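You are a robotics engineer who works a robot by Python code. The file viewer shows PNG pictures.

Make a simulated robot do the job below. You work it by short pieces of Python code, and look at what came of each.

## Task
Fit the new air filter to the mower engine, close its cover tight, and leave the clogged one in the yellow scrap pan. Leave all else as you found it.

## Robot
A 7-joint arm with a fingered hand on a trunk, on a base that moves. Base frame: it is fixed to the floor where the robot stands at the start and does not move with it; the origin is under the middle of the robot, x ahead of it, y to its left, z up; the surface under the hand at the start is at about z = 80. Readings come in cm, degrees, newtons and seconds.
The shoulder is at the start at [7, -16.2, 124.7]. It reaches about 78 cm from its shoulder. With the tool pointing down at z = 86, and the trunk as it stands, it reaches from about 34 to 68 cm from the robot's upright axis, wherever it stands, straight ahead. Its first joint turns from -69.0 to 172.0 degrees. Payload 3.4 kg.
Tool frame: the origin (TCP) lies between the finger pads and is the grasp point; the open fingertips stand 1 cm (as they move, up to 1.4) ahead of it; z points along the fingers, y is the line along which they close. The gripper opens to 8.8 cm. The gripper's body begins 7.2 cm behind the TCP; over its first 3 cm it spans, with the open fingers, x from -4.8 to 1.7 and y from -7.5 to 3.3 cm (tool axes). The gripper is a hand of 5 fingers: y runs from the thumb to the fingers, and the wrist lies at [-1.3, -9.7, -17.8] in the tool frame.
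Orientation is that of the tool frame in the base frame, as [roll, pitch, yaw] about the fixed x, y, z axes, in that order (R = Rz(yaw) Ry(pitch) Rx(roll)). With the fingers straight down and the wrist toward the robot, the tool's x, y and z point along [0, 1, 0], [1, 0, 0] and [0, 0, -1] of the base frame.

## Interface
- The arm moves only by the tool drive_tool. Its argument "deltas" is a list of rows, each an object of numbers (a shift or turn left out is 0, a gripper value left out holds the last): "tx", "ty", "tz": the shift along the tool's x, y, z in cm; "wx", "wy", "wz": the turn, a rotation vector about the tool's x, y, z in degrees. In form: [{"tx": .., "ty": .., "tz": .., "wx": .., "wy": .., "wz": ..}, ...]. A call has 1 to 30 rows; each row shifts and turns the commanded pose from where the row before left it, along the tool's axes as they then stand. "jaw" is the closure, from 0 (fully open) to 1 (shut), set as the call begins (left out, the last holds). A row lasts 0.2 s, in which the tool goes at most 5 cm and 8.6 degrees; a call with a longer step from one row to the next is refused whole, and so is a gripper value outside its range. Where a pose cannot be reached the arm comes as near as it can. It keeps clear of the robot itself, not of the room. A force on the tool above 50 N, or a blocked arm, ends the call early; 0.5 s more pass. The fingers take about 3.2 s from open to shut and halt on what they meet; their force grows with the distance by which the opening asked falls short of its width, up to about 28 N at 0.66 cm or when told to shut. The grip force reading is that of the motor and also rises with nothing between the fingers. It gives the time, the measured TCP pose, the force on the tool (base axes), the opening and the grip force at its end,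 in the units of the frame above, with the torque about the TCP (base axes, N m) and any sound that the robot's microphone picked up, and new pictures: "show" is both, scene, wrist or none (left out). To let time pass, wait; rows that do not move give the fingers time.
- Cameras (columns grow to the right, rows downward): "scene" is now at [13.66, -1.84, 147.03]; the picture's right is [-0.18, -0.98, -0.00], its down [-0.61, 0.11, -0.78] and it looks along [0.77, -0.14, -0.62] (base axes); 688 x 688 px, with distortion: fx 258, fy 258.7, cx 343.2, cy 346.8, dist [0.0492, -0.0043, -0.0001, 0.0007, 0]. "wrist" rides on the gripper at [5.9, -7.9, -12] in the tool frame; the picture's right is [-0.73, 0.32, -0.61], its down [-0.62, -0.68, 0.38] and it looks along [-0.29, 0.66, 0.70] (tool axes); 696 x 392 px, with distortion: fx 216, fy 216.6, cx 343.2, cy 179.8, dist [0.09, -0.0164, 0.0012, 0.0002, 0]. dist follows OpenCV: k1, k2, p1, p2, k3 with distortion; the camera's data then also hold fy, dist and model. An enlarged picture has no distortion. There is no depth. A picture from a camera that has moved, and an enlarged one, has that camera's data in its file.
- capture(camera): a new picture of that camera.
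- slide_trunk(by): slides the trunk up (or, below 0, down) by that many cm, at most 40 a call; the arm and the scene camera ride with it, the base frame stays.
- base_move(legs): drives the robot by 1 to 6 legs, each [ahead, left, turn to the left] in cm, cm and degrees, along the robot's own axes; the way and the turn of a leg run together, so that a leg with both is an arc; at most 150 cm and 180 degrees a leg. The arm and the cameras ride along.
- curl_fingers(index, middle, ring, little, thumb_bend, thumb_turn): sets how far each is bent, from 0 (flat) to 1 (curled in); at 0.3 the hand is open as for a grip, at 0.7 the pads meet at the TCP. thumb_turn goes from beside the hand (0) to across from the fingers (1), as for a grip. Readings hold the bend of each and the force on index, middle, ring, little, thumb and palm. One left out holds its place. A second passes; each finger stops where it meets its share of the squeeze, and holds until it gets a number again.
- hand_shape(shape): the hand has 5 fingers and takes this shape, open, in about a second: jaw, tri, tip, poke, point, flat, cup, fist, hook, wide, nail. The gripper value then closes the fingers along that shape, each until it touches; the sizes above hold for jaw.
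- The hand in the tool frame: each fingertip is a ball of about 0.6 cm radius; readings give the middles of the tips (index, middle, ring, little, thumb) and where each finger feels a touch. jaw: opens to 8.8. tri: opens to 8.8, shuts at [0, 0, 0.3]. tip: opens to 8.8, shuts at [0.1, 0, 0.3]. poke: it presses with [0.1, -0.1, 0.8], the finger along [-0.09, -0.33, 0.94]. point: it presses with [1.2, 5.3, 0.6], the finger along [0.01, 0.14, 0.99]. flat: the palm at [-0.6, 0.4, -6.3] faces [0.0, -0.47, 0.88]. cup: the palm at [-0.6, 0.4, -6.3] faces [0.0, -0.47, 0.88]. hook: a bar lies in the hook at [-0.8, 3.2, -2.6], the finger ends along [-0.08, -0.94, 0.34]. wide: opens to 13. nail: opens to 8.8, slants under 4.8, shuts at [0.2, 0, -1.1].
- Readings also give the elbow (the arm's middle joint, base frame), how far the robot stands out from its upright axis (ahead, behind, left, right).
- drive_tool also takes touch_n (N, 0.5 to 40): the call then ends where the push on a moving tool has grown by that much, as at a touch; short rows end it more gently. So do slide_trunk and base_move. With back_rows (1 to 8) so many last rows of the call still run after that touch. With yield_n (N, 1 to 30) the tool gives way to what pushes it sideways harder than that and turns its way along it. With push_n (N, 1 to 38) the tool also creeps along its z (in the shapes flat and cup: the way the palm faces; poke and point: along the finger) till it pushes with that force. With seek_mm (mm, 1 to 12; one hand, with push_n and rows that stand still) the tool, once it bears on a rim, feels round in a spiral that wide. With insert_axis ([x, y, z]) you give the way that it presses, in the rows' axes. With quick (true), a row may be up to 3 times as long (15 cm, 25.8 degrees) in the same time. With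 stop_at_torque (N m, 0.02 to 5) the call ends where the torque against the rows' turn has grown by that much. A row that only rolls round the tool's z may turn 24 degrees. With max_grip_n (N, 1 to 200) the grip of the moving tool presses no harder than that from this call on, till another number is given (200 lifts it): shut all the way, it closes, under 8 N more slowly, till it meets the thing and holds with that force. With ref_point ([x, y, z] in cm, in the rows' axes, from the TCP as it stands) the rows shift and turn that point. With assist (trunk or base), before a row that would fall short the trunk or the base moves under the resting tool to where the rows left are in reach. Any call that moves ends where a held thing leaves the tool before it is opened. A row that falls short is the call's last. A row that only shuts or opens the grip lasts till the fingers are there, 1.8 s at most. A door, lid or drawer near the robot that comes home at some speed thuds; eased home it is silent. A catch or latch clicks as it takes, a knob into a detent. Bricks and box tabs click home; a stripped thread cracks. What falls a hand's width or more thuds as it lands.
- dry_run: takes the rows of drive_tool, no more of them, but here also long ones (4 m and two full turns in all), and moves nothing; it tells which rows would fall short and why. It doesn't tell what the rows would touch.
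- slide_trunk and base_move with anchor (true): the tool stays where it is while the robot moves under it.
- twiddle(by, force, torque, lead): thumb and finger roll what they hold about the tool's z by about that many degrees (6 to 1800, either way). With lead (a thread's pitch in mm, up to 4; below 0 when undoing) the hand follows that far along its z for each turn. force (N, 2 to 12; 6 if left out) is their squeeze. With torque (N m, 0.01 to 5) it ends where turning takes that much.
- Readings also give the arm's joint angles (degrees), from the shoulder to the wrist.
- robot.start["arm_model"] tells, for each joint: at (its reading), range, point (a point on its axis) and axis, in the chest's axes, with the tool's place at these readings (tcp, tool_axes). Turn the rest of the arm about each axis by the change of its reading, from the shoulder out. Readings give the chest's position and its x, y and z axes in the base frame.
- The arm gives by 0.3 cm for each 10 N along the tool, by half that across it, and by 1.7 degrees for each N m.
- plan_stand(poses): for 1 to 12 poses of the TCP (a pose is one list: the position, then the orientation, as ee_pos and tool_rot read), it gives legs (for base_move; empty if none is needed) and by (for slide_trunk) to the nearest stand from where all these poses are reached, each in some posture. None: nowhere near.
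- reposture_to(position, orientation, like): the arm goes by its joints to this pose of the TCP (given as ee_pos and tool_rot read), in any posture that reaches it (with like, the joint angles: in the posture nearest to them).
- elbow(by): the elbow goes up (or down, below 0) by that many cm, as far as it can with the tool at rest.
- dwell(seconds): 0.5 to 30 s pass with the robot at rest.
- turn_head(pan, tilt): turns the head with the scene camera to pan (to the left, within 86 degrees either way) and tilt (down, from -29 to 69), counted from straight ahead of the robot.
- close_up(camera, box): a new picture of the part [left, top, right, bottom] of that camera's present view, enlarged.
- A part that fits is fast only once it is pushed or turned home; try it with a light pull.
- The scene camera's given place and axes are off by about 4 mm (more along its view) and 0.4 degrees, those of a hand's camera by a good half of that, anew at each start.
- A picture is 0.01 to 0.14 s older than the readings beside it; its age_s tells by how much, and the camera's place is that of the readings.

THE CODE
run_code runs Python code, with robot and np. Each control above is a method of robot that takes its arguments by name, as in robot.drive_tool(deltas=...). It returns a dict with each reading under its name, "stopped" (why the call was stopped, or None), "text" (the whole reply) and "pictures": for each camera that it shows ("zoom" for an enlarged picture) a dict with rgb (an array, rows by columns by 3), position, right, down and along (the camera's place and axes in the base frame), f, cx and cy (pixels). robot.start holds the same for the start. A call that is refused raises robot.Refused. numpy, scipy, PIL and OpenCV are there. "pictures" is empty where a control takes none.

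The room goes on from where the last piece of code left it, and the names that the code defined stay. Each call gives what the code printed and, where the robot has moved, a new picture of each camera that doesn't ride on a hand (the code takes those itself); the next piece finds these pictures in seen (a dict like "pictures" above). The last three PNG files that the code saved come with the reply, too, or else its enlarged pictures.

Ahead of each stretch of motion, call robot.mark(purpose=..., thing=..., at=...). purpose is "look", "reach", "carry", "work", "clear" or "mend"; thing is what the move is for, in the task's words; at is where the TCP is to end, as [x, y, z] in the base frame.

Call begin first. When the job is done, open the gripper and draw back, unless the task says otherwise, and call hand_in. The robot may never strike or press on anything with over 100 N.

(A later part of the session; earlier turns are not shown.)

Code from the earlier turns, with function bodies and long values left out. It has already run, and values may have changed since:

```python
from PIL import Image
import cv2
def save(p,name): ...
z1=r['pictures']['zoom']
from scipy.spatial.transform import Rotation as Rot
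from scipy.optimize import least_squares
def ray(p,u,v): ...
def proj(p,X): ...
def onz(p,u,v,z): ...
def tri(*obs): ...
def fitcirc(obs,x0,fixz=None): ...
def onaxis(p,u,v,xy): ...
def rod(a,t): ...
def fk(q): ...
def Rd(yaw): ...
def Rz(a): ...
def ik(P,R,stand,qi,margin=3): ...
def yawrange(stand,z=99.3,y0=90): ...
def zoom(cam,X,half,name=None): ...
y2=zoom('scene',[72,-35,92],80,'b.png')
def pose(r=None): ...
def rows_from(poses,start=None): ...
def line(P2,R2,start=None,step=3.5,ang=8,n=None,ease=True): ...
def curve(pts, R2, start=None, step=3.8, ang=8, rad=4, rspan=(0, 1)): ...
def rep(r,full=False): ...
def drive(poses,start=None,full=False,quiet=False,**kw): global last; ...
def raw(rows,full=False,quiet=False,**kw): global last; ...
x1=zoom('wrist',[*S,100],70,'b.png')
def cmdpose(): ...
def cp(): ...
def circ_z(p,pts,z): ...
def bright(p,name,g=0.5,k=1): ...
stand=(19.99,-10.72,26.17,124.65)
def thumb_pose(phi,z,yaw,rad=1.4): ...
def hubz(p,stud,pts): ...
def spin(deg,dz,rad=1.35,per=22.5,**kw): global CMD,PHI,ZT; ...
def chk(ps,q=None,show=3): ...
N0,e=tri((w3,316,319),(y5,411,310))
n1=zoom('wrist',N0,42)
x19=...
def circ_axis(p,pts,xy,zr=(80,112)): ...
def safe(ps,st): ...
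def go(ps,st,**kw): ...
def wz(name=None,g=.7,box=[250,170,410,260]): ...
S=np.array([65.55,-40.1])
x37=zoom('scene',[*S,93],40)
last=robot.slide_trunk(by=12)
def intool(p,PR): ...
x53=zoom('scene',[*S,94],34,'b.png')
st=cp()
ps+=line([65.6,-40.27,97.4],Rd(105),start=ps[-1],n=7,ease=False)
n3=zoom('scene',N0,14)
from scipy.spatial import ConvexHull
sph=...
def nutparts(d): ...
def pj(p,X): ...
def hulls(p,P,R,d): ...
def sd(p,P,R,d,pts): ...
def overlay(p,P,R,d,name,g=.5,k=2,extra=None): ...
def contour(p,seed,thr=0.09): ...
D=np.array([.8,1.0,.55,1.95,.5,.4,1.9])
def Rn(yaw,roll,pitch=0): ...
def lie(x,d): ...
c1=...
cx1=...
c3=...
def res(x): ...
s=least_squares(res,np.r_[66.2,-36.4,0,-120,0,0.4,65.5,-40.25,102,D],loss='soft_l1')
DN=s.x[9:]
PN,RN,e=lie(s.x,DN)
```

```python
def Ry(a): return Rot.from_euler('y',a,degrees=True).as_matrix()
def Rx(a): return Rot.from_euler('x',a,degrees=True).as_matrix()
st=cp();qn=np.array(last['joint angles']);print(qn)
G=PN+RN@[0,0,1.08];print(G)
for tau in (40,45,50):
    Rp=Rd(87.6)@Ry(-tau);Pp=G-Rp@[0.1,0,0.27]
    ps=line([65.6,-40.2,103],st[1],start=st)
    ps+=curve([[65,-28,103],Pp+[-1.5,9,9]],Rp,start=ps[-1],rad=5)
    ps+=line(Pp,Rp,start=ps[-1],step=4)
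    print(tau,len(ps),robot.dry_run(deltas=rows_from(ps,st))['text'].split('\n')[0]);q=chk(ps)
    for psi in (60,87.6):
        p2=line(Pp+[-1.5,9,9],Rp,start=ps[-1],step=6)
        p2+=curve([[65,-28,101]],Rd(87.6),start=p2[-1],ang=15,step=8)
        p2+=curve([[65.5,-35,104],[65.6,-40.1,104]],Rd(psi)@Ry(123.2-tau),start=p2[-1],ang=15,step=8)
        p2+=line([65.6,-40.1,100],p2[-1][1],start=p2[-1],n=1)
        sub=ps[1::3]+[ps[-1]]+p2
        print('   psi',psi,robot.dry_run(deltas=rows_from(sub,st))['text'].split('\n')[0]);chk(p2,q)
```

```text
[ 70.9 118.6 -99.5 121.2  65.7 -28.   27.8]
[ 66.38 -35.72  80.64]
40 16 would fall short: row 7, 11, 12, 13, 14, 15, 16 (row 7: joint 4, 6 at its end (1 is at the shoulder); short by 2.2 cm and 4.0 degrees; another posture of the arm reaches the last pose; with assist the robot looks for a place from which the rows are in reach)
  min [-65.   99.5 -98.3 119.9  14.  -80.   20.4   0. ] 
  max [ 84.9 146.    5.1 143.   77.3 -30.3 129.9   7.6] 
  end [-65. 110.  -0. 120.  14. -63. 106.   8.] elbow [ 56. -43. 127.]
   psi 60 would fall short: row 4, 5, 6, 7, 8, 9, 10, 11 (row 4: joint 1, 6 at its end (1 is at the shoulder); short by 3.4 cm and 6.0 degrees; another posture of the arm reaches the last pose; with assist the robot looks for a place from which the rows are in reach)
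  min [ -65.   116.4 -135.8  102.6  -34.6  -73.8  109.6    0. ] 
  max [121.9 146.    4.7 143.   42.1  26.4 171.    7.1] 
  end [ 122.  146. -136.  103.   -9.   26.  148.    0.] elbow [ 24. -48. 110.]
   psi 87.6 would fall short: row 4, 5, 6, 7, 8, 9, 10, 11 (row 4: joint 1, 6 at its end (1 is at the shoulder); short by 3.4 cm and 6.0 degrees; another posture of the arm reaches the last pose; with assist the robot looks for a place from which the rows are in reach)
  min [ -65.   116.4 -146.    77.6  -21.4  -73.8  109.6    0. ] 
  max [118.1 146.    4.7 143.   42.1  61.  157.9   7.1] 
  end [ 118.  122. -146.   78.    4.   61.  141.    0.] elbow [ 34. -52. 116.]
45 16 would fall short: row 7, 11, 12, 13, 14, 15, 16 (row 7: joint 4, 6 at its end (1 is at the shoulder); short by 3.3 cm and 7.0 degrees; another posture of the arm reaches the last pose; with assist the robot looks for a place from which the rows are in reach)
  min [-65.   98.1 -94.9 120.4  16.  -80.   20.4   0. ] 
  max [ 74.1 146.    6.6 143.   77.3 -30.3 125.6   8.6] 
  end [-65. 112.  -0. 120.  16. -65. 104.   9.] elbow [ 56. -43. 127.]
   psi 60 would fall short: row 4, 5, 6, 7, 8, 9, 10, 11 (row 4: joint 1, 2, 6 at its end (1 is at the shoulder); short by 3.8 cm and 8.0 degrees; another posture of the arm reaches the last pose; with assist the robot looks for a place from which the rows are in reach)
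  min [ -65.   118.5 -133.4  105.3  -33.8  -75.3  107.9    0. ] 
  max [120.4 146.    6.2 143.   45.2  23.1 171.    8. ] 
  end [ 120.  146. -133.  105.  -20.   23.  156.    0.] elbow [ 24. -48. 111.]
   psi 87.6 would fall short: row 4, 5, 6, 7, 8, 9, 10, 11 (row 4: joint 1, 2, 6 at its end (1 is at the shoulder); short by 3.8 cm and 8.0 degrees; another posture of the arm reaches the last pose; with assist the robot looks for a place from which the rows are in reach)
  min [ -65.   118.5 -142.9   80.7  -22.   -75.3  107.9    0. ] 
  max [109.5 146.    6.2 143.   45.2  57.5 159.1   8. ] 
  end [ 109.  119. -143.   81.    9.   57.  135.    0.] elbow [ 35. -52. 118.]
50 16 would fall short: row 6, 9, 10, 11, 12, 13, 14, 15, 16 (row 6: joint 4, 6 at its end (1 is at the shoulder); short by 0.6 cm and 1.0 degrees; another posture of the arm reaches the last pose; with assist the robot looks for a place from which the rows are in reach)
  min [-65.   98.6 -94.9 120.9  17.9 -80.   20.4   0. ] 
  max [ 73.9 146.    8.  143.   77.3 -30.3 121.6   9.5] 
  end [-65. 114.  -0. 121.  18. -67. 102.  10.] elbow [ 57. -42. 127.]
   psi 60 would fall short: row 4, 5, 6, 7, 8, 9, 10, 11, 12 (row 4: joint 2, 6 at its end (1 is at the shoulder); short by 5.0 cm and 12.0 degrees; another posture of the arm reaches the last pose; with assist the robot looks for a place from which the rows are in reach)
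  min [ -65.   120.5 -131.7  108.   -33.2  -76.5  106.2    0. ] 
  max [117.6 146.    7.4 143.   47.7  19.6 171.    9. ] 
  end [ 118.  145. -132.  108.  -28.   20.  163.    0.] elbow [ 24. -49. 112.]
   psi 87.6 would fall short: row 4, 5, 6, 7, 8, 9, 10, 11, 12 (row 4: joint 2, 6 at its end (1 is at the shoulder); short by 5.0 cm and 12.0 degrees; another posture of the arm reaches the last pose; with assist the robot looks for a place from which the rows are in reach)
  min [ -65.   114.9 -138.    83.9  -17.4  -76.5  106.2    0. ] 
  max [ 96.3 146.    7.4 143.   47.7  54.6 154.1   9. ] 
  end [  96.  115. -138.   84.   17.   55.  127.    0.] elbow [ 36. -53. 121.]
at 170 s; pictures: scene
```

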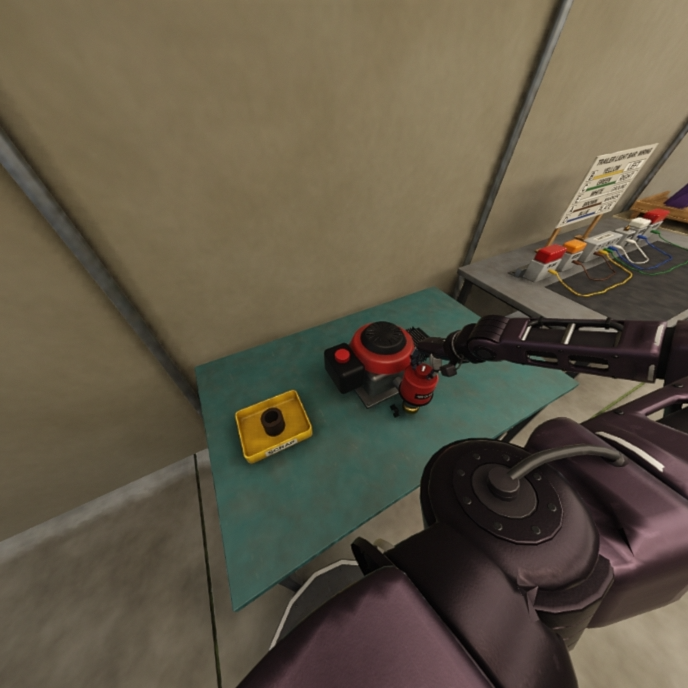

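```python
rng=np.random.default_rng(0)
def elb(q,sd_): return Rz(sd_[2])@fk(q)[2][3]+[sd_[0],sd_[1],sd_[3]]
def sols(P,R,sd_,n=14):
    out=[]
    for i in range(n):
        qi=np.array([rng.uniform(-20,130),rng.uniform(30,130),rng.uniform(-145,-20),100,rng.uniform(-60,90),-60,rng.uniform(0,160)])
        q,e=ik(P,R,sd_,qi,margin=1)
        if e<.05: out.append(q)
    return sorted(out,key=lambda q:q[0])
tau=45;Rp=Rd(87.6)@Ry(-tau);Pp=G-Rp@[0.1,0,0.27]
for sd_ in [stand,(20,-10.7,26.2,135),(20,-10.7,26.2,143),(12,-10.7,26.2,124.65),(15,0,26.2,124.65),(15,-3,10,124.65),(15,-3,10,134)]:
    print(sd_)
    for P in (Pp,Pp+[-1.5,9,9]):
        L=sols(P,Rp,sd_)
        for q in ([L[0],L[len(L)//2],L[-1]] if L else []): print('   ',P.round(),q.round(),elb(q,sd_).round())
```

```text
(19.99, -10.72, 26.17, 124.65)
    [ 66. -36.  81.] [-17.  26.   1. 107. -30. -80.  25.] [ 35. -37.  97.]
    [ 66. -36.  81.] [-17.  26.   1. 107. -30. -80.  25.] [ 35. -37.  97.]
    [ 66. -36.  81.] [-17.  26.   1. 107. -30. -80.  25.] [ 35. -37.  97.]
(20, -10.7, 26.2, 135)
    [ 66. -36.  81.] [ -2.  41. -39.  81. -21. -77.  63.] [ 43. -38. 111.]
    [ 66. -36.  81.] [  40.   50. -112.   81.   10.  -80.   99.] [ 55. -36. 118.]
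    [ 66. -36.  81.] [  57.   40. -145.   81.   25.  -75.  116.] [ 59. -30. 120.]
    [ 65. -27.  90.] [-11.   8.  -1. 105. -46. -80.  19.] [ 33. -27. 104.]
    [ 65. -27.  90.] [-11.   8.  -1. 105. -46. -80.  19.] [ 33. -27. 104.]
    [ 65. -27.  90.] [-11.   8.  -1. 105. -46. -80.  19.] [ 33. -27. 104.]
(20, -10.7, 26.2, 143)
    [ 66. -36.  81.] [ 11.  32. -57.  49. -21. -63.  78.] [ 46. -32. 116.]
    [ 66. -36.  81.] [ 22.  35. -87.  49.  -3. -65.  91.] [ 49. -31. 118.]
    [ 66. -36.  81.] [  41.   28. -142.   49.   30.  -60.  114.] [ 54. -26. 120.]
    [ 65. -27.  90.] [ -5.  20. -20.  84. -39. -80.  45.] [ 38. -31. 114.]
    [ 65. -27.  90.] [ -5.  20. -20.  84. -39. -80.  45.] [ 38. -31. 114.]
    [ 65. -27.  90.] [ -5.  20. -20.  84. -39. -80.  45.] [ 38. -31. 114.]
(12, -10.7, 26.2, 124.65)
    [ 66. -36.  81.] [ -0.  39. -14.  91. -18. -80.  34.] [ 36. -38. 100.]
    [ 66. -36.  81.] [  60.   60. -115.   91.   18.  -80.   85.] [ 50. -38. 115.]
    [ 66. -36.  81.] [  77.   52. -144.   91.   28.  -74.   99.] [ 53. -34. 118.]
(15, 0, 26.2, 124.65)
    [ 66. -36.  81.] [ 10.  73. -59.  92.   3. -71.  73.] [ 44. -36. 114.]
    [ 66. -36.  81.] [  49.   74. -109.   92.    8.  -69.   86.] [ 48. -34. 117.]
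    [ 66. -36.  81.] [  74.   68. -144.   92.   13.  -67.   99.] [ 51. -31. 119.]
(15, -3, 10, 124.65)
    [ 66. -36.  81.] [ 14.  45. -38.  88. -12. -75.  38.] [ 36. -36. 103.]
    [ 66. -36.  81.] [ 48.  55. -93.  88.   6. -77.  67.] [ 43. -38. 111.]
    [ 66. -36.  81.] [  75.   46. -138.   88.   20.  -71.   90.] [ 49. -34. 117.]
    [ 65. -27.  90.] [  7.   4.   2. 109. -40. -80. -10.] [ 31. -18.  94.]
    [ 65. -27.  90.] [  7.   4.   2. 109. -40. -80. -10.] [ 31. -18.  94.]
    [ 65. -27.  90.] [  7.   4.   2. 109. -40. -80. -10.] [ 31. -18.  94.]
(15, -3, 10, 134)
    [ 66. -36.  81.] [ 15.  32. -37.  63. -25. -58.  45.] [ 36. -31. 108.]
    [ 66. -36.  81.] [ 40.  41. -94.  63.   1. -64.  74.] [ 44. -33. 115.]
    [ 66. -36.  81.] [  53.   38. -121.   63.   12.  -63.   87.] [ 47. -31. 117.]
    [ 65. -27.  90.] [  8.  23. -23.  92. -30. -80.  24.] [ 33. -27. 106.]
    [ 65. -27.  90.] [  78.   31. -144.   92.   30.  -80.   99.] [ 53. -27. 126.]
    [ 65. -27.  90.] [  78.   31. -145.   92.   31.  -80.  100.] [ 53. -27. 126.]
at 170 s; pictures: none, as the robot has not moved
```

```python
Pq=(np.array([65.61,-40.24,99.26])+[-.28,.42,0],Rot.from_euler('xyz',[-179.9,-.3,105.3],degrees=True).as_matrix())
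tq=intool(x19,Pq)
def onx(p,u,v,x):
    o,d=ray(p,u,v);return o+d*(x-o[0])/d[0]
print('tip',onx(tq,240,225,.7),'DIP',onx(tq,206,181,1.45),'PIP',onx(tq,209,104,1.55),'thumb tip',onx(tq,452,396,0),'IP',onx(tq,474,372,.9))
print('block corner',onz(y2,270,461,80.8),'face',onz(n3,0,108,80.8),onz(n3,220,2,80.8))
tau=47
for cz in (138,141):
  sd_=(20,-10.7,26.2,cz)
  Rp=Rd(87.6)@Ry(-tau);Pp=G-Rp@[0.1,0,0.27]
  for P,R,nm in [(Pp,Rp,'pick'),(Pp+[-.5,3,1.5],Rp,'pre'),(Pp+[-2,7,3],Rd(95)@Ry(-32),'pre2')]+[([65.6,-40.1,100.5],Rd(psi)@Ry(123.2-tau),'stud%d'%psi) for psi in (20,40,60,75)]:
        L=sols(P,R,sd_,10)
        for q in ([L[0],L[len(L)//2],L[-1]] if L else []): print(cz,nm,q.round(),elb(q,sd_).round())
```

```text
tip [0.7  2.8  0.39] DIP [ 1.45  3.36 -0.88] PIP [ 1.55  3.71 -2.93] thumb tip [ 0.   -2.76  0.61] IP [ 0.9  -3.54 -1.56]
block corner [ 72.09 -30.9   80.8 ] face [ 72.01 -31.69  80.8 ] [ 73.05 -36.29  80.8 ]
138 pick [ -0.  35. -36.  69. -27. -72.  63.] [ 42. -36. 112.]
138 pick [  44.   41. -125.   69.   18.  -75.  105.] [ 56. -31. 119.]
138 pick [  52.   34. -146.   69.   29.  -71.  116.] [ 58. -28. 120.]
138 pre [  3.  37. -45.  75. -22. -80.  64.] [ 44. -36. 112.]
138 pre [  49.   39. -130.   75.   22.  -80.  107.] [ 57. -30. 120.]
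138 pre [  51.   37. -134.   75.   25.  -79.  109.] [ 58. -29. 120.]
138 pre2 [ -9.  39. -32.  93. -22. -70.  60.] [ 40. -39. 113.]
138 pre2 [ 24.  53. -86.  93.  -5. -77.  91.] [ 51. -39. 119.]
138 pre2 [  44.   50. -117.   93.    4.  -78.  107.] [ 56. -35. 122.]
138 stud20 [ -38.   66.  -31.  104.  -55.  -80. -137.] [ 40. -50. 126.]
138 stud20 [-30.  -1.  43. 104. -18.  -3. 119.] [ 22. -29. 110.]
138 stud20 [-29.  -2.  43. 104.  -3.  -3. 103.] [ 22. -29. 110.]
138 stud40 [-40.  16.  36.  95. -19.  13. 134.] [ 23. -39. 114.]
138 stud40 [ -14.   78.  -70.   95.  -66.  -80. -116.] [ 45. -49. 129.]
138 stud40 [-14.  78. -70.  95. 114.  80.  64.] [ 45. -49. 129.]
138 stud60 [-48.  40.  21.  81.  13.  35. 116.] [ 29. -47. 121.]
138 stud60 [ -3.  79. -84.  81.  93.  76.  80.] [ 46. -49. 130.]
138 stud60 [  14.   79. -105.   80.  -83.  -80.  -99.] [ 48. -48. 130.]
138 stud75 [-24.  75. -52.  66.  64.  70.  96.] [ 44. -49. 128.]
138 stud75 [  12.   77. -101.   66.   79.   80.   93.] [ 48. -48. 129.]
138 stud75 [ 146.  144. -146.   66.  -32.   57.  147.] [ 31. -44. 117.]
141 pick [  9.  35. -54.  57. -20. -69.  74.] [ 45. -34. 115.]
141 pick [  30.   38. -105.   57.    8.  -71.   96.] [ 52. -32. 118.]
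141 pick [  43.   32. -137.   57.   27.  -67.  111.] [ 55. -27. 120.]
141 pre [ 15.  37. -68.  65. -12. -78.  78.] [ 48. -34. 116.]
141 pre [  37.   37. -113.   65.   13.  -77.   99.] [ 54. -30. 119.]
141 pre [  44.   34. -129.   65.   23.  -75.  107.] [ 56. -28. 120.]
141 pre2 [ -8.  34. -30.  84. -26. -64.  61.] [ 39. -37. 115.]
141 pre2 [  35.   47. -107.   84.    0.  -74.  103.] [ 54. -35. 122.]
141 pre2 [  56.   36. -146.   84.   15.  -71.  127.] [ 59. -28. 125.]
141 stud20 [ -28.   64.  -41.   97.  -55.  -80. -133.] [ 40. -48. 126.]
141 stud20 [-28.  64. -41.  97. 125.  80.  47.] [ 40. -48. 126.]
141 stud20 [-24.  -5.  49.  97. -62.   7. 157.] [ 23. -26. 112.]
141 stud40 [ -45.   58.  -17.   87.  -87.  -56. -120.] [ 36. -50. 127.]
141 stud40 [-37.  66. -34.  87. 102.  66.  62.] [ 40. -50. 128.]
141 stud40 [  -6.   73.  -79.   87.  -66.  -80. -113.] [ 45. -48. 129.]
141 stud60 [-39.  34.  24.  72.  -6.  39. 127.] [ 29. -44. 120.]
141 stud60 [  2.  73. -90.  72.  94.  77.  83.] [ 46. -48. 130.]
141 stud60 [   9.   73. -101.   72.   97.   80.   83.] [ 47. -47. 130.]
141 stud75 [-18.  68. -53.  56.  59.  70. 100.] [ 43. -48. 127.]
141 stud75 [ -1.  70. -83.  56.  73.  77.  97.] [ 46. -47. 128.]
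141 stud75 [ 153.  146. -146.   56.  -37.   62.  144.] [ 33. -43. 118.]
at 170 s; pictures: none, as the robot has not moved
```

```python
robot.mark(purpose='clear',thing='air filter cover',at=[65.6,-40.2,113])
raw([{'tz':-.05}]*3,jaw=0.5)
last=robot.slide_trunk(by=15);rep(last)
robot.mark(purpose='mend',thing='wing nut that slipped onto the table',at=[66.4,-35.5,80.9])
last=robot.hand_shape(shape='tip');rep(last,True)
stand=(*last['chest position'][:2],26.17,last['chest position'][2]);qn=np.array(last['joint angles'])
x57=zoom('scene',[*S,95],32,'a.png');x58=zoom('scene',pose()[0]+[0,0,4],45,'b.png');w4=robot.capture(camera='wrist')['pictures']['wrist'];save(w4,'c.png')
st=cp()
Rp=Rd(87.6)@Ry(-tau);Pp=G-Rp@[0.1,0,0.27]
R1=Rd(95)@Ry(-25)
ps=curve([[64,-28,100],Pp+[-3,8,6]],R1,start=st,rad=8,step=4)[:-2]
ps+=curve([Pp+[-1.5,6,2.5],Pp+[-.2,2.6,1.3]],Rp,start=ps[-1],step=3,ang=6)[1:]
print(len(ps),robot.dry_run(deltas=rows_from(ps,st))['text']);q=chk(ps)
```

```text
t 171.9 [65.81, -40.38, 98.02] [-179.9, -0.2, 105.1] F [-0.7, 0.1, -0.3] T [0.04, 0.02, 0.0] w 4.48 ff [0.1, 0.0, 0.0, 0.1, 0.0, 0.0] stop None {"joints allow a turn about the tool's z of": [60.0, 0.0]}
t 174.5 [65.69, -40.41, 112.94] [-179.9, -0.2, 105.1] F [0.3, 0.0, 0.2] T [0.02, 0.02, 0.03] w 4.48 ff [0.0, 0.0, 0.1, 0.1, 0.1, 0.0] stop None {}
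time: 175.4
ee_pos: [65.67, -40.39, 112.99]
tool_rot: [-179.9, -0.2, 105.1]
wrist_force: [-0.3, 0.3, -0.4]
ft_torque: [0.01, -0.03, 0.04]
grip_width: 7.83
gripper_force: 0.1
bend: [0.32, 0.91, 0.95, 0.97, 0.35, 0.98]
finger forces: [0.1, 0.1, 0.0, 0.1, 0.0, 0.0]
fingertips: [[0.0, 4.53, 0.34], [-0.71, -0.32, -3.75], [-2.13, -0.6, -4.6], [-3.06, -0.68, -5.19], [0.03, -4.95, 0.09]]
joint angles: [71.2, 118.7, -99.7, 121.1, 65.7, -28.0, 27.6]
elbow: [34.94, -52.81, 142.99]
14 every row is in reach
fingertips at the last pose, as now bent (base frame): [[70.8, -33.4, 81.9], [66.0, -30.6, 85.3], [65.7, -31.0, 86.9], [65.6, -31.3, 88.0], [61.1, -32.9, 82.1]]
  min [  46.2   35.6 -134.3   68.3    1.9  -77.7   35.1    0. ] 
  max [  87.   117.2 -103.9  129.8   57.   -30.3  115.8    0. ] 
  end [  46.   36. -130.   68.   23.  -76.  107.    0.] elbow [ 56. -29. 120.]
at 176 s; pictures: scene, a.png, b.png, c.png
```

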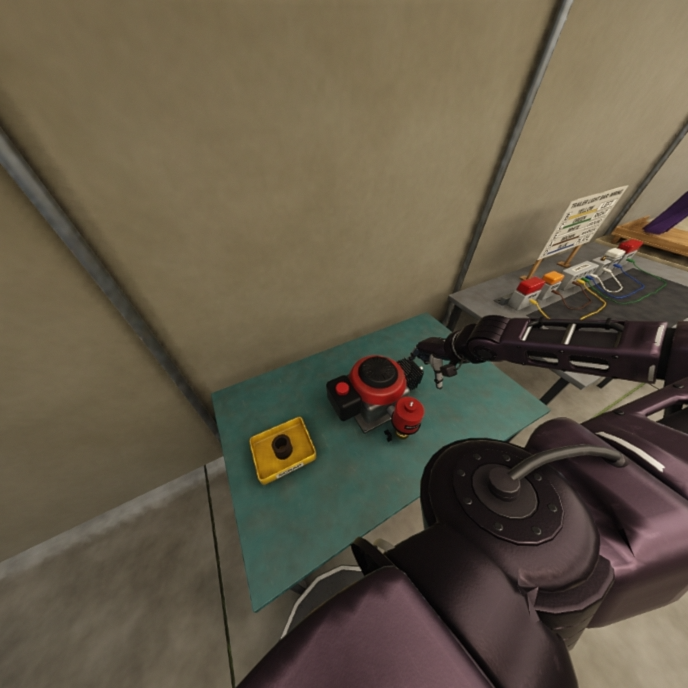

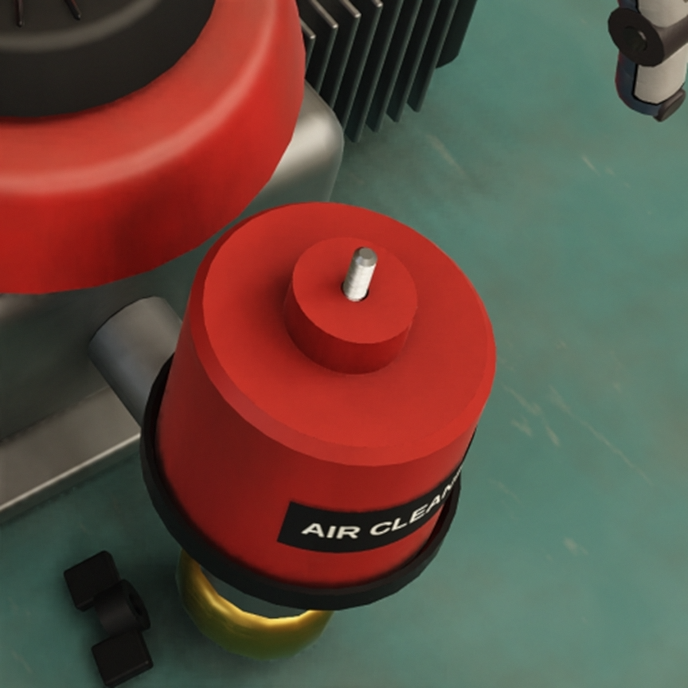

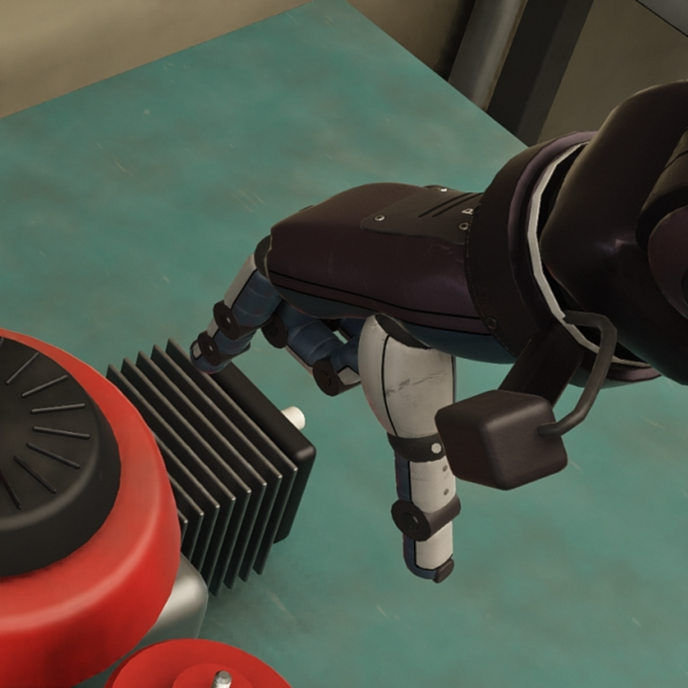

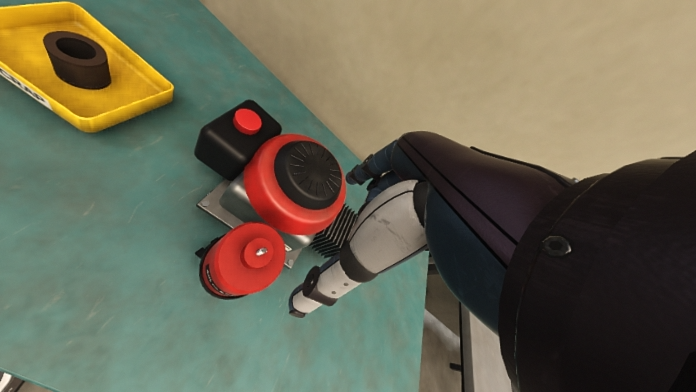

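```python
def box(x,y,z,n=4): return np.array([[a,b,c] for a in np.linspace(*x,n) for b in np.linspace(*y,n) for c in np.linspace(*z,n)])
HAND=np.vstack([box((-4.8,1.7),(-7.5,3.3),(-10.2,-7.2)),box((-4.8,0),(-1.3,3.3),(-7.2,-3)),box((-2,0),(-1.3,3.3),(-3,-1.8),3),box((-.7,1.5),(2.4,4.7),(-5,-1.2),3),box((-1,1),(-5,-2.5),(-6,-1.2),3),box((4.5,7.6),(-9.8,-6.6),(-14.2,-10.8),3),box((-4.5,2),(-13,-6.2),(-21,-14.5),3)])
def cyl(X,c,r,z0,z1):
    a=np.linalg.norm(X[:,:2]-c,axis=1)-r;b=np.maximum(z0-X[:,2],X[:,2]-z1)
    return np.where((a>0)&(b>0),np.hypot(a,b),np.maximum(a,b)).min()
def obx(X,c,lo,hi):
    Y=(X-[*c,0])@Rz(12.6);d=np.maximum(np.array(lo)-Y,Y-np.array(hi));return (np.linalg.norm(np.maximum(d,0),axis=1)+np.minimum(d.max(1),0)).min()
def clear(ps):
    o={}
    for P,R in ps:
        X=HAND@R.T+P
        for k,v in dict(table=X[:,2].min()-80,tray=cyl(X,S,4.5,89,90.5),cover=cyl(X,S,4.05,89,96.8),boss=cyl(X,S,1.6,96,98.35),carb=cyl(X,S,2.4,81,89),shroud=cyl(X,[80,-36],9.7,92.7,96.5),dome=cyl(X,[80,-36],6.7,96,98.6),block=obx(X,[72.2,-31],[0,-14,80],[13,0.5,93]),tank=obx(X,[73.2,-22],[0,-7,84],[11,1,95]),pipe=obx(X,S,[0,-1.4,84.9],[8,1.4,87.8])).items(): o[k]=min(o.get(k,99),round(float(v),1))
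    print(o);return min(o.values())
fin=line(Pp,Rp,start=ps[-1],n=3);clear(fin)
if clear(ps)>1:
    go(ps+[ps[-1]],st,jaw=0.43,full=True)
    x59=zoom('wrist',G+[0,1,.5],75);overlay(x59,PN,RN,DN,'a.png');x60=zoom('scene',G,35);bright(x60,'b.png',.7)
```

```text
{'table': 0.6, 'tray': 1.2, 'cover': 1.6, 'boss': 8.3, 'carb': 1.1, 'shroud': 1.9, 'dome': 6.4, 'block': 0.9, 'tank': 3.6, 'pipe': 0.9}
{'table': 1.9, 'tray': 2.0, 'cover': 2.4, 'boss': 7.2, 'carb': 3.7, 'shroud': 2.5, 'dome': 6.7, 'block': 1.1, 'tank': 3.5, 'pipe': 3.5}
time: 179.5
ee_pos: [66.34, -32.89, 82.2]
tool_rot: [180.0, 47.0, 87.9]
wrist_force: [-0.2, 0.5, -0.6]
ft_torque: [0.02, 0.04, -0.01]
grip_width: 5.02
gripper_force: 0.2
bend: [0.47, 0.93, 0.95, 0.96, 0.47, 1.0]
finger forces: [0.0, 0.0, 0.1, 0.0, 0.1, 0.0]
fingertips: [[-0.01, 3.03, 0.37], [-0.73, -0.28, -3.82], [-2.13, -0.66, -4.6], [-3.0, -0.74, -5.21], [0.05, -3.23, 0.27]]
joint angles: [42.8, 38.2, -121.7, 69.2, 17.9, -78.0, 102.9]
elbow: [55.61, -30.55, 119.62]
joints allow a turn about the tool's z of: [30.0, -70.0]
at 180 s; pictures: scene, a.png, b.png
```

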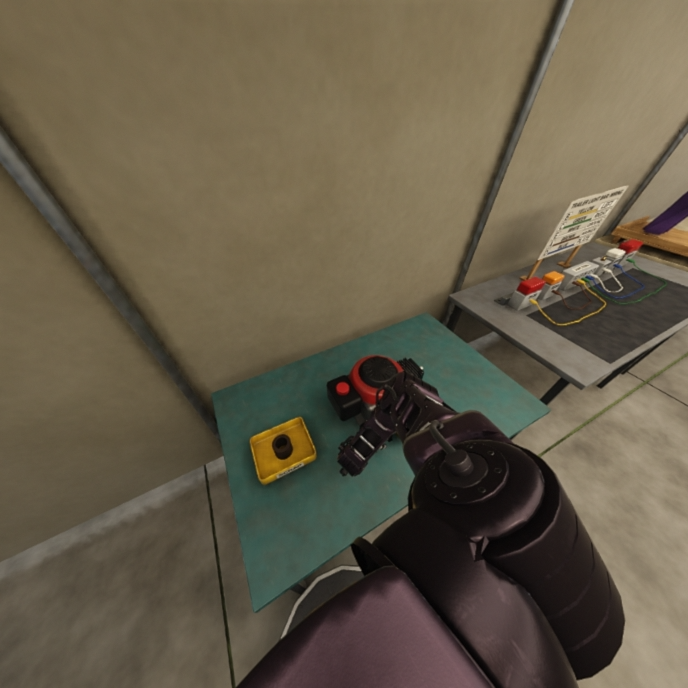

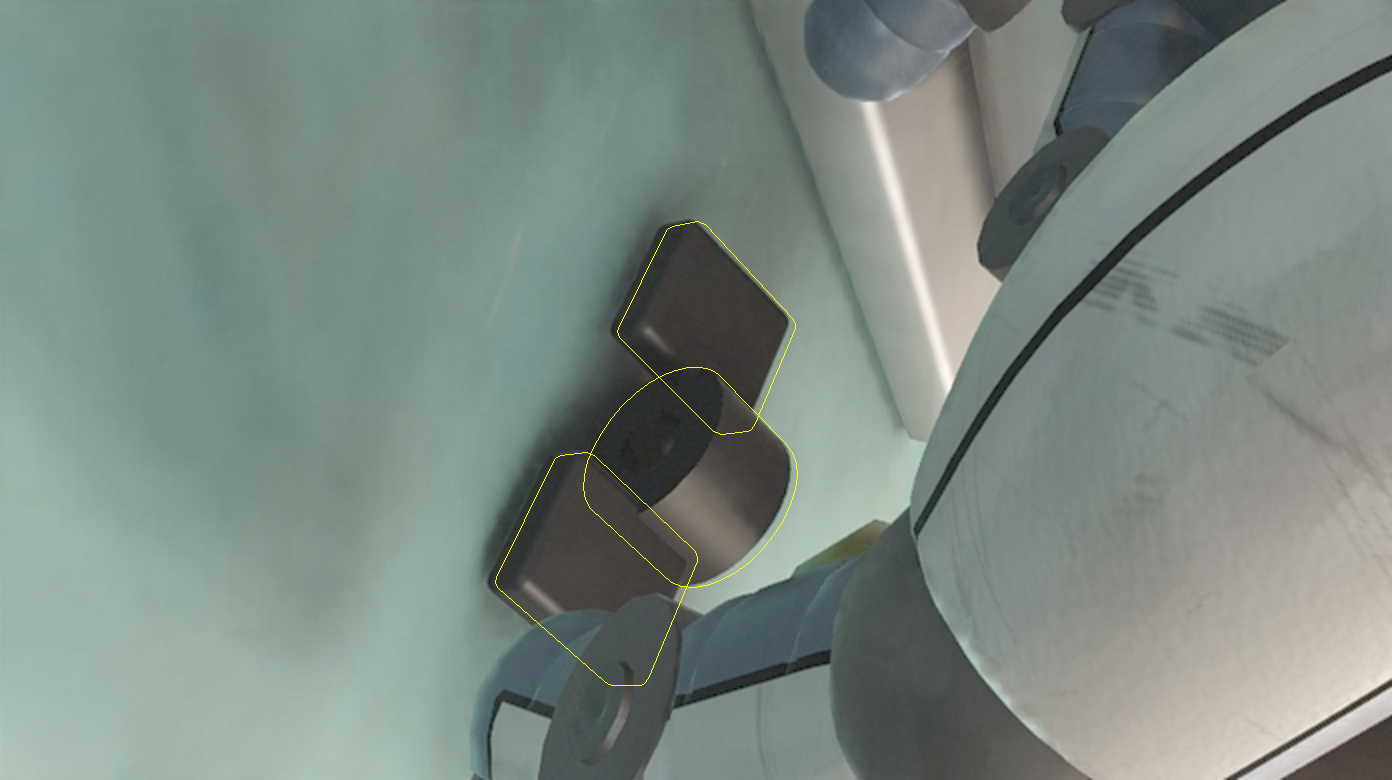

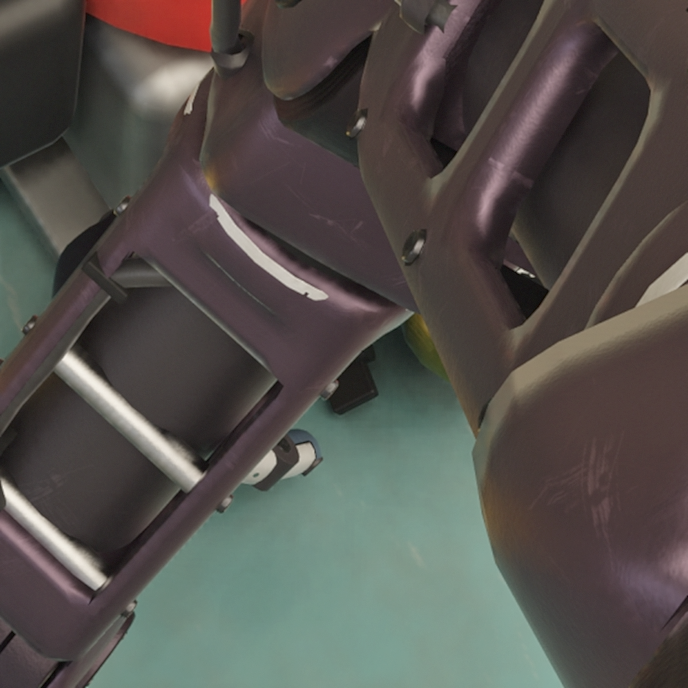

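```python
G=PN+RN@[0,0,1.0]+[0,0,-.04]
TP=np.array([0.02,-0.1,0.33]);Pp=G-Rp@TP;print(G,Pp)
st=cp();ps=line(Pp+[0,0,.35],Rp,start=st,n=4);ps+=line(Pp+[0,0,-.03],Rp,start=ps[-1],n=3,ease=False)
safe(ps,st);drive(ps,start=st,touch_n=3.5,full=True)
def tipsw():
    P,R=pose();return (np.array(last['fingertips'])@R.T+P)[[0,4]]
print('tips in nut frame',(tipsw()-PN+[0,0,.04])@RN)
x61=wz();overlay(x61,PN-[0,0,.04],RN,DN,'a.png',extra=pj(x61,tipsw()))
```

```text
[ 66.38 -35.79  80.65] [ 66.49 -35.56  80.89]
time: 181.8
ee_pos: [66.42, -35.69, 80.96]
tool_rot: [180.0, 47.0, 87.9]
wrist_force: [-0.3, -0.3, 0.4]
ft_torque: [-0.01, 0.0, -0.02]
grip_width: 5.08
gripper_force: 0.1
bend: [0.47, 0.93, 0.95, 0.96, 0.47, 1.0]
finger forces: [0.7, 0.1, 0.0, 0.0, 0.2, 0.1]
fingertips: [[0.0, 3.18, 0.42], [-0.73, -0.28, -3.82], [-2.13, -0.66, -4.6], [-3.0, -0.74, -5.21], [0.05, -3.23, 0.27]]
touch: [[0.41, 4.15, -0.89], -, -, -, -]
joint angles: [40.0, 38.9, -121.4, 64.1, 16.3, -73.1, 103.7]
elbow: [54.38, -30.96, 118.94]
joints allow a turn about the tool's z of: [40.0, -70.0]
tips in nut frame [[ 3.22  0.08  0.83]
 [-3.19 -0.03  0.88]]
at 182 s; pictures: scene, a.png
```

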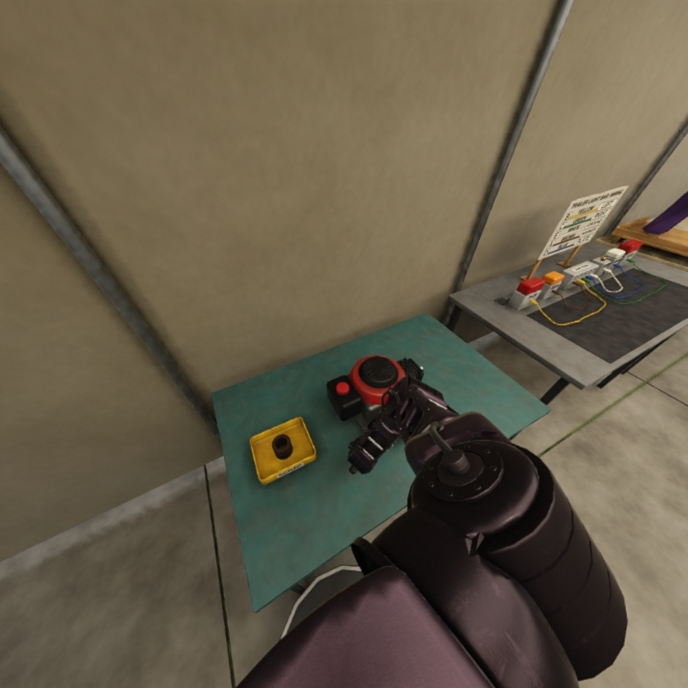

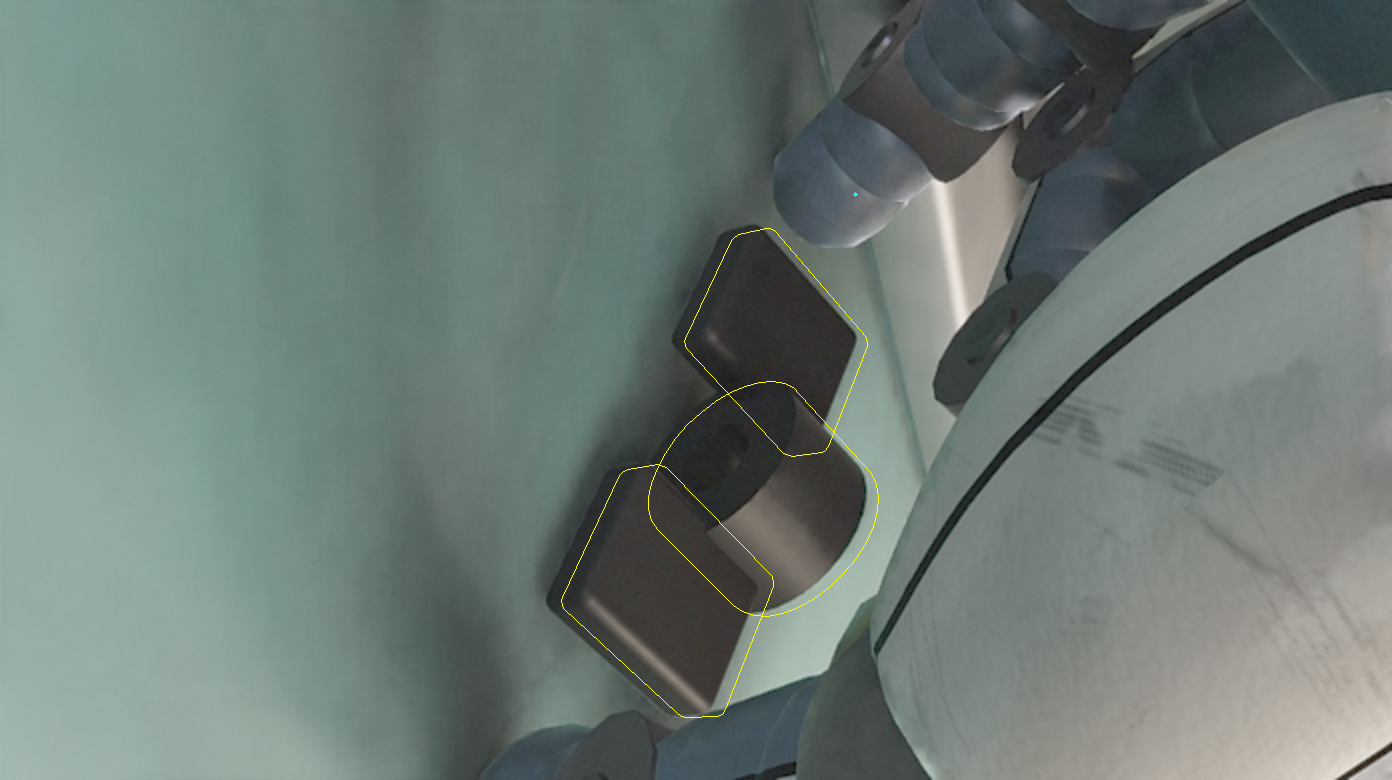

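```python
raw([{}]*6,jaw=1,max_grip_n=5,full=True)
print('tips in nut frame',(tipsw()-PN+[0,0,.04])@RN)
x62=wz();overlay(x62,PN-[0,0,.04],RN,DN,'a.png',extra=pj(x62,tipsw()))
```

```text
time: 184.0
ee_pos: [66.41, -35.68, 80.97]
tool_rot: [-180.0, 47.1, 87.9]
wrist_force: [-0.6, -0.2, 1.2]
mean force: [0.01, -0.03, 0.49]
ft_torque: [-0.04, 0.0, -0.03]
grip_width: 3.24
gripper_force: 5.4
bend: [0.55, 1.0, 1.0, 1.0, 0.54, 1.0]
finger forces: [5.0, 0.0, 0.0, 0.1, 4.5, 0.0]
fingertips: [[0.0, 2.11, 0.36], [-0.65, -0.17, -4.85], [-2.16, -0.52, -5.29], [-3.1, -0.61, -5.82], [0.08, -2.32, 0.22]]
touch: [[0.01, 1.93, 0.47], -, -, -, [0.0, -1.97, 0.27]]
joint angles: [40.0, 38.9, -121.4, 64.1, 16.3, -73.1, 103.7]
elbow: [54.38, -30.96, 118.94]
joints allow a turn about the tool's z of: [40.0, -70.0]
tips in nut frame [[ 2.14  0.01  0.84]
 [-2.29 -0.09  0.93]]
at 184 s; pictures: scene, a.png
```

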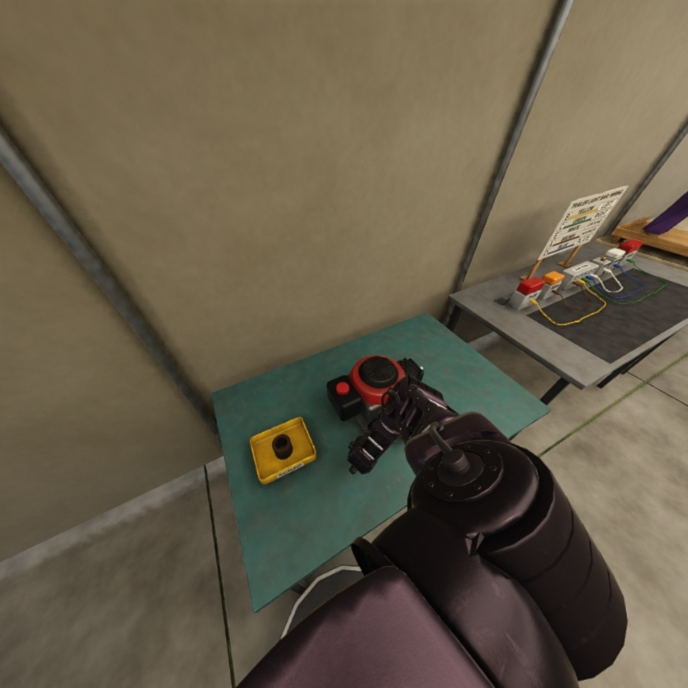

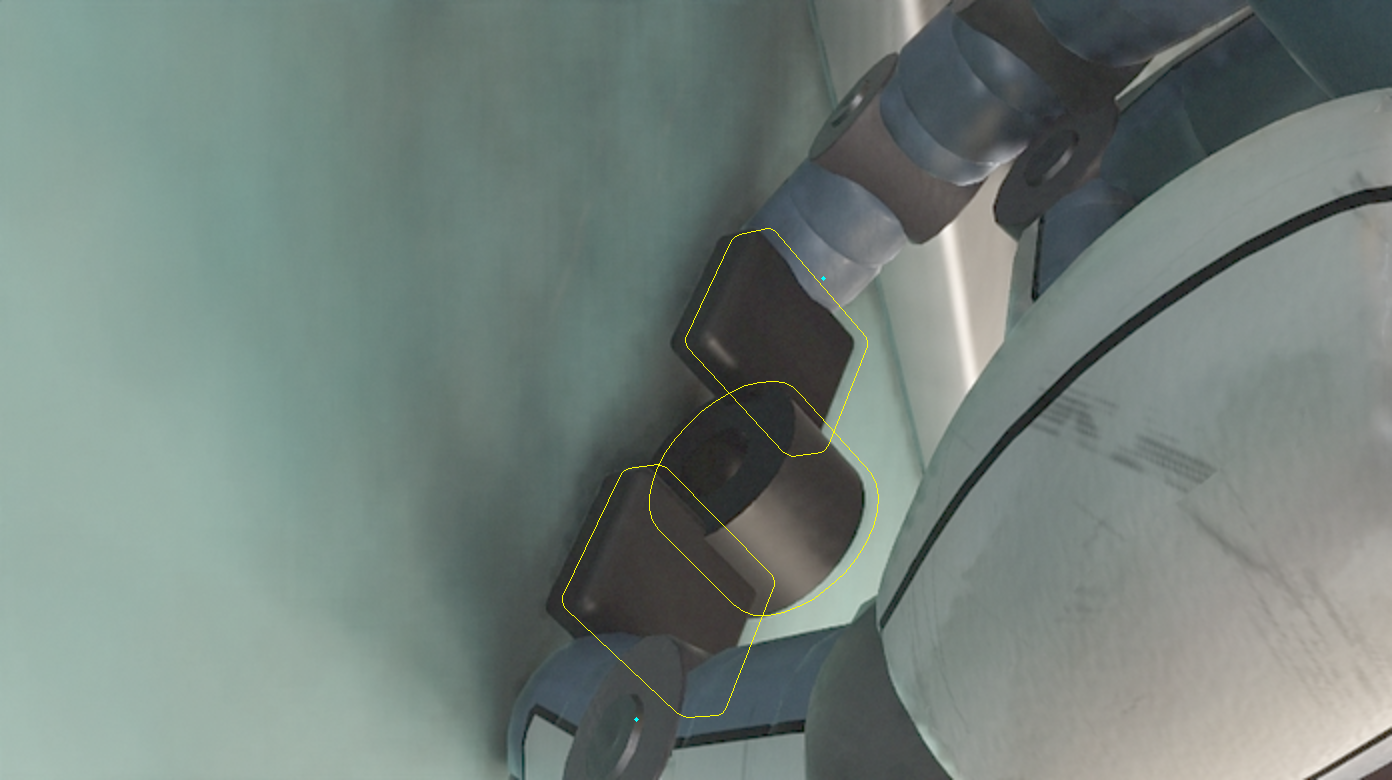

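```python
GN=pose()
robot.mark(purpose='carry',thing='wing nut back onto the stud',at=[65.6,-40.2,100])
st=cp()
ps=line(st[0]+[-.2,1.5,1.0],st[1],start=st,n=2,ease=False);ps+=line([63.8,-28.5,83.2],Rd(92)@Ry(-25),start=ps[-1],n=5)
clear(ps);go(ps,st,full=True)
x63=wz();bright(x63,'a.png',.5,2)
st=cp();qn=np.array(last['joint angles'])
for psi in (45,60,75,90):
    Rs=Rd(psi)@Ry(123.2-47)
    p2=curve([[63.5,-27,92],[65,-30,103]],Rd(90)@Ry(10),start=st,step=4.5)[:-1]
    p2+=curve([[65.5,-36,105],[65.6,-40.1,103]],Rs,start=p2[-1],ang=8)[1:]
    p2+=line([65.6,-40.1,100],Rs,start=p2[-1],n=1)
    print(psi,len(p2),robot.dry_run(deltas=rows_from(p2,st))['text'].split('\n')[0]);chk(p2);clear(p2)
```

```text
{'table': 1.1, 'tray': 1.4, 'cover': 1.7, 'boss': 8.4, 'carb': 1.9, 'shroud': 1.9, 'dome': 6.3, 'block': 0.8, 'tank': 3.6, 'pipe': 1.6}
time: 186.1
ee_pos: [63.83, -28.49, 83.36]
tool_rot: [-180.0, 25.1, 92.2]
wrist_force: [-0.6, 0.6, -0.1]
ft_torque: [-0.03, 0.02, 0.0]
grip_width: 3.36
gripper_force: 2.5
bend: [0.55, 0.98, 0.99, 1.0, 0.53, 1.0]
finger forces: [3.2, 0.0, 0.0, 0.1, 3.4, 0.1]
fingertips: [[-0.01, 2.17, 0.3], [-0.73, -0.27, -4.6], [-2.08, -0.36, -5.17], [-3.04, -0.57, -5.65], [0.01, -2.49, 0.21]]
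touch: [[-0.02, 1.82, 0.26], -, -, -, [-0.01, -1.91, 0.21]]
joint angles: [44.4, 49.4, -120.1, 89.6, 3.4, -70.8, 116.0]
elbow: [55.65, -35.34, 122.76]
joints allow a turn about the tool's z of: [80.0, -70.0]
45 19 every row is in reach
  min [  45.5   51.7 -146.    89.2  -45.9  -70.3  -35.     0. ] 
  max [ 132.   146.  -112.3  124.   163.    -7.3  171.     5.8] 
  end [ 132.  146. -146.   89.  153.  -19.  -26.    6.] elbow [ 26. -46. 121.]
{'table': 5.1, 'tray': 4.1, 'cover': -0.0, 'boss': 0.8, 'carb': 6.2, 'shroud': 3.9, 'dome': 6.1, 'block': 4.3, 'tank': 5.4, 'pipe': 6.9}
60 18 every row is in reach
  min [  45.5   51.7 -146.    72.8  -64.2  -70.3  114.6    0. ] 
  max [ 142.   146.  -112.3  124.     2.6   42.6  171.     3.1] 
  end [ 142.  146. -146.   73.  -31.   43.  149.    3.] elbow [ 29. -45. 119.]
{'table': 5.1, 'tray': 4.1, 'cover': -0.0, 'boss': 0.8, 'carb': 6.2, 'shroud': 3.9, 'dome': 6.1, 'block': 4.3, 'tank': 5.4, 'pipe': 6.9}
75 17 every row is in reach
  min [   9.5   51.7 -146.    60.1  -37.4  -70.3   35.4    0. ] 
  max [ 95.6 110.  -98.7 124.   84.6  80.  154.5   0. ] 
  end [  9.  73. -99.  60.  79.  80.  95.   0.] elbow [ 47. -47. 128.]
{'table': 5.1, 'tray': 4.1, 'cover': 0.0, 'boss': 0.9, 'carb': 6.2, 'shroud': 3.9, 'dome': 5.5, 'block': 4.3, 'tank': 5.4, 'pipe': 6.9}
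90 17 every row is in reach
  min [  -8.6   51.7 -146.    37.6  -25.   -70.3   85.6    0. ] 
  max [100.5 110.8 -51.5 124.   66.6  80.  140.2   0. ] 
  end [ -9.  63. -52.  38.  34.  80. 116.   0.] elbow [ 44. -46. 124.]
{'table': 5.1, 'tray': 4.1, 'cover': 0.0, 'boss': 0.9, 'carb': 6.2, 'shroud': 3.4, 'dome': 4.5, 'block': 4.3, 'tank': 5.4, 'pipe': 6.9}
at 186 s; pictures: scene, a.png
```

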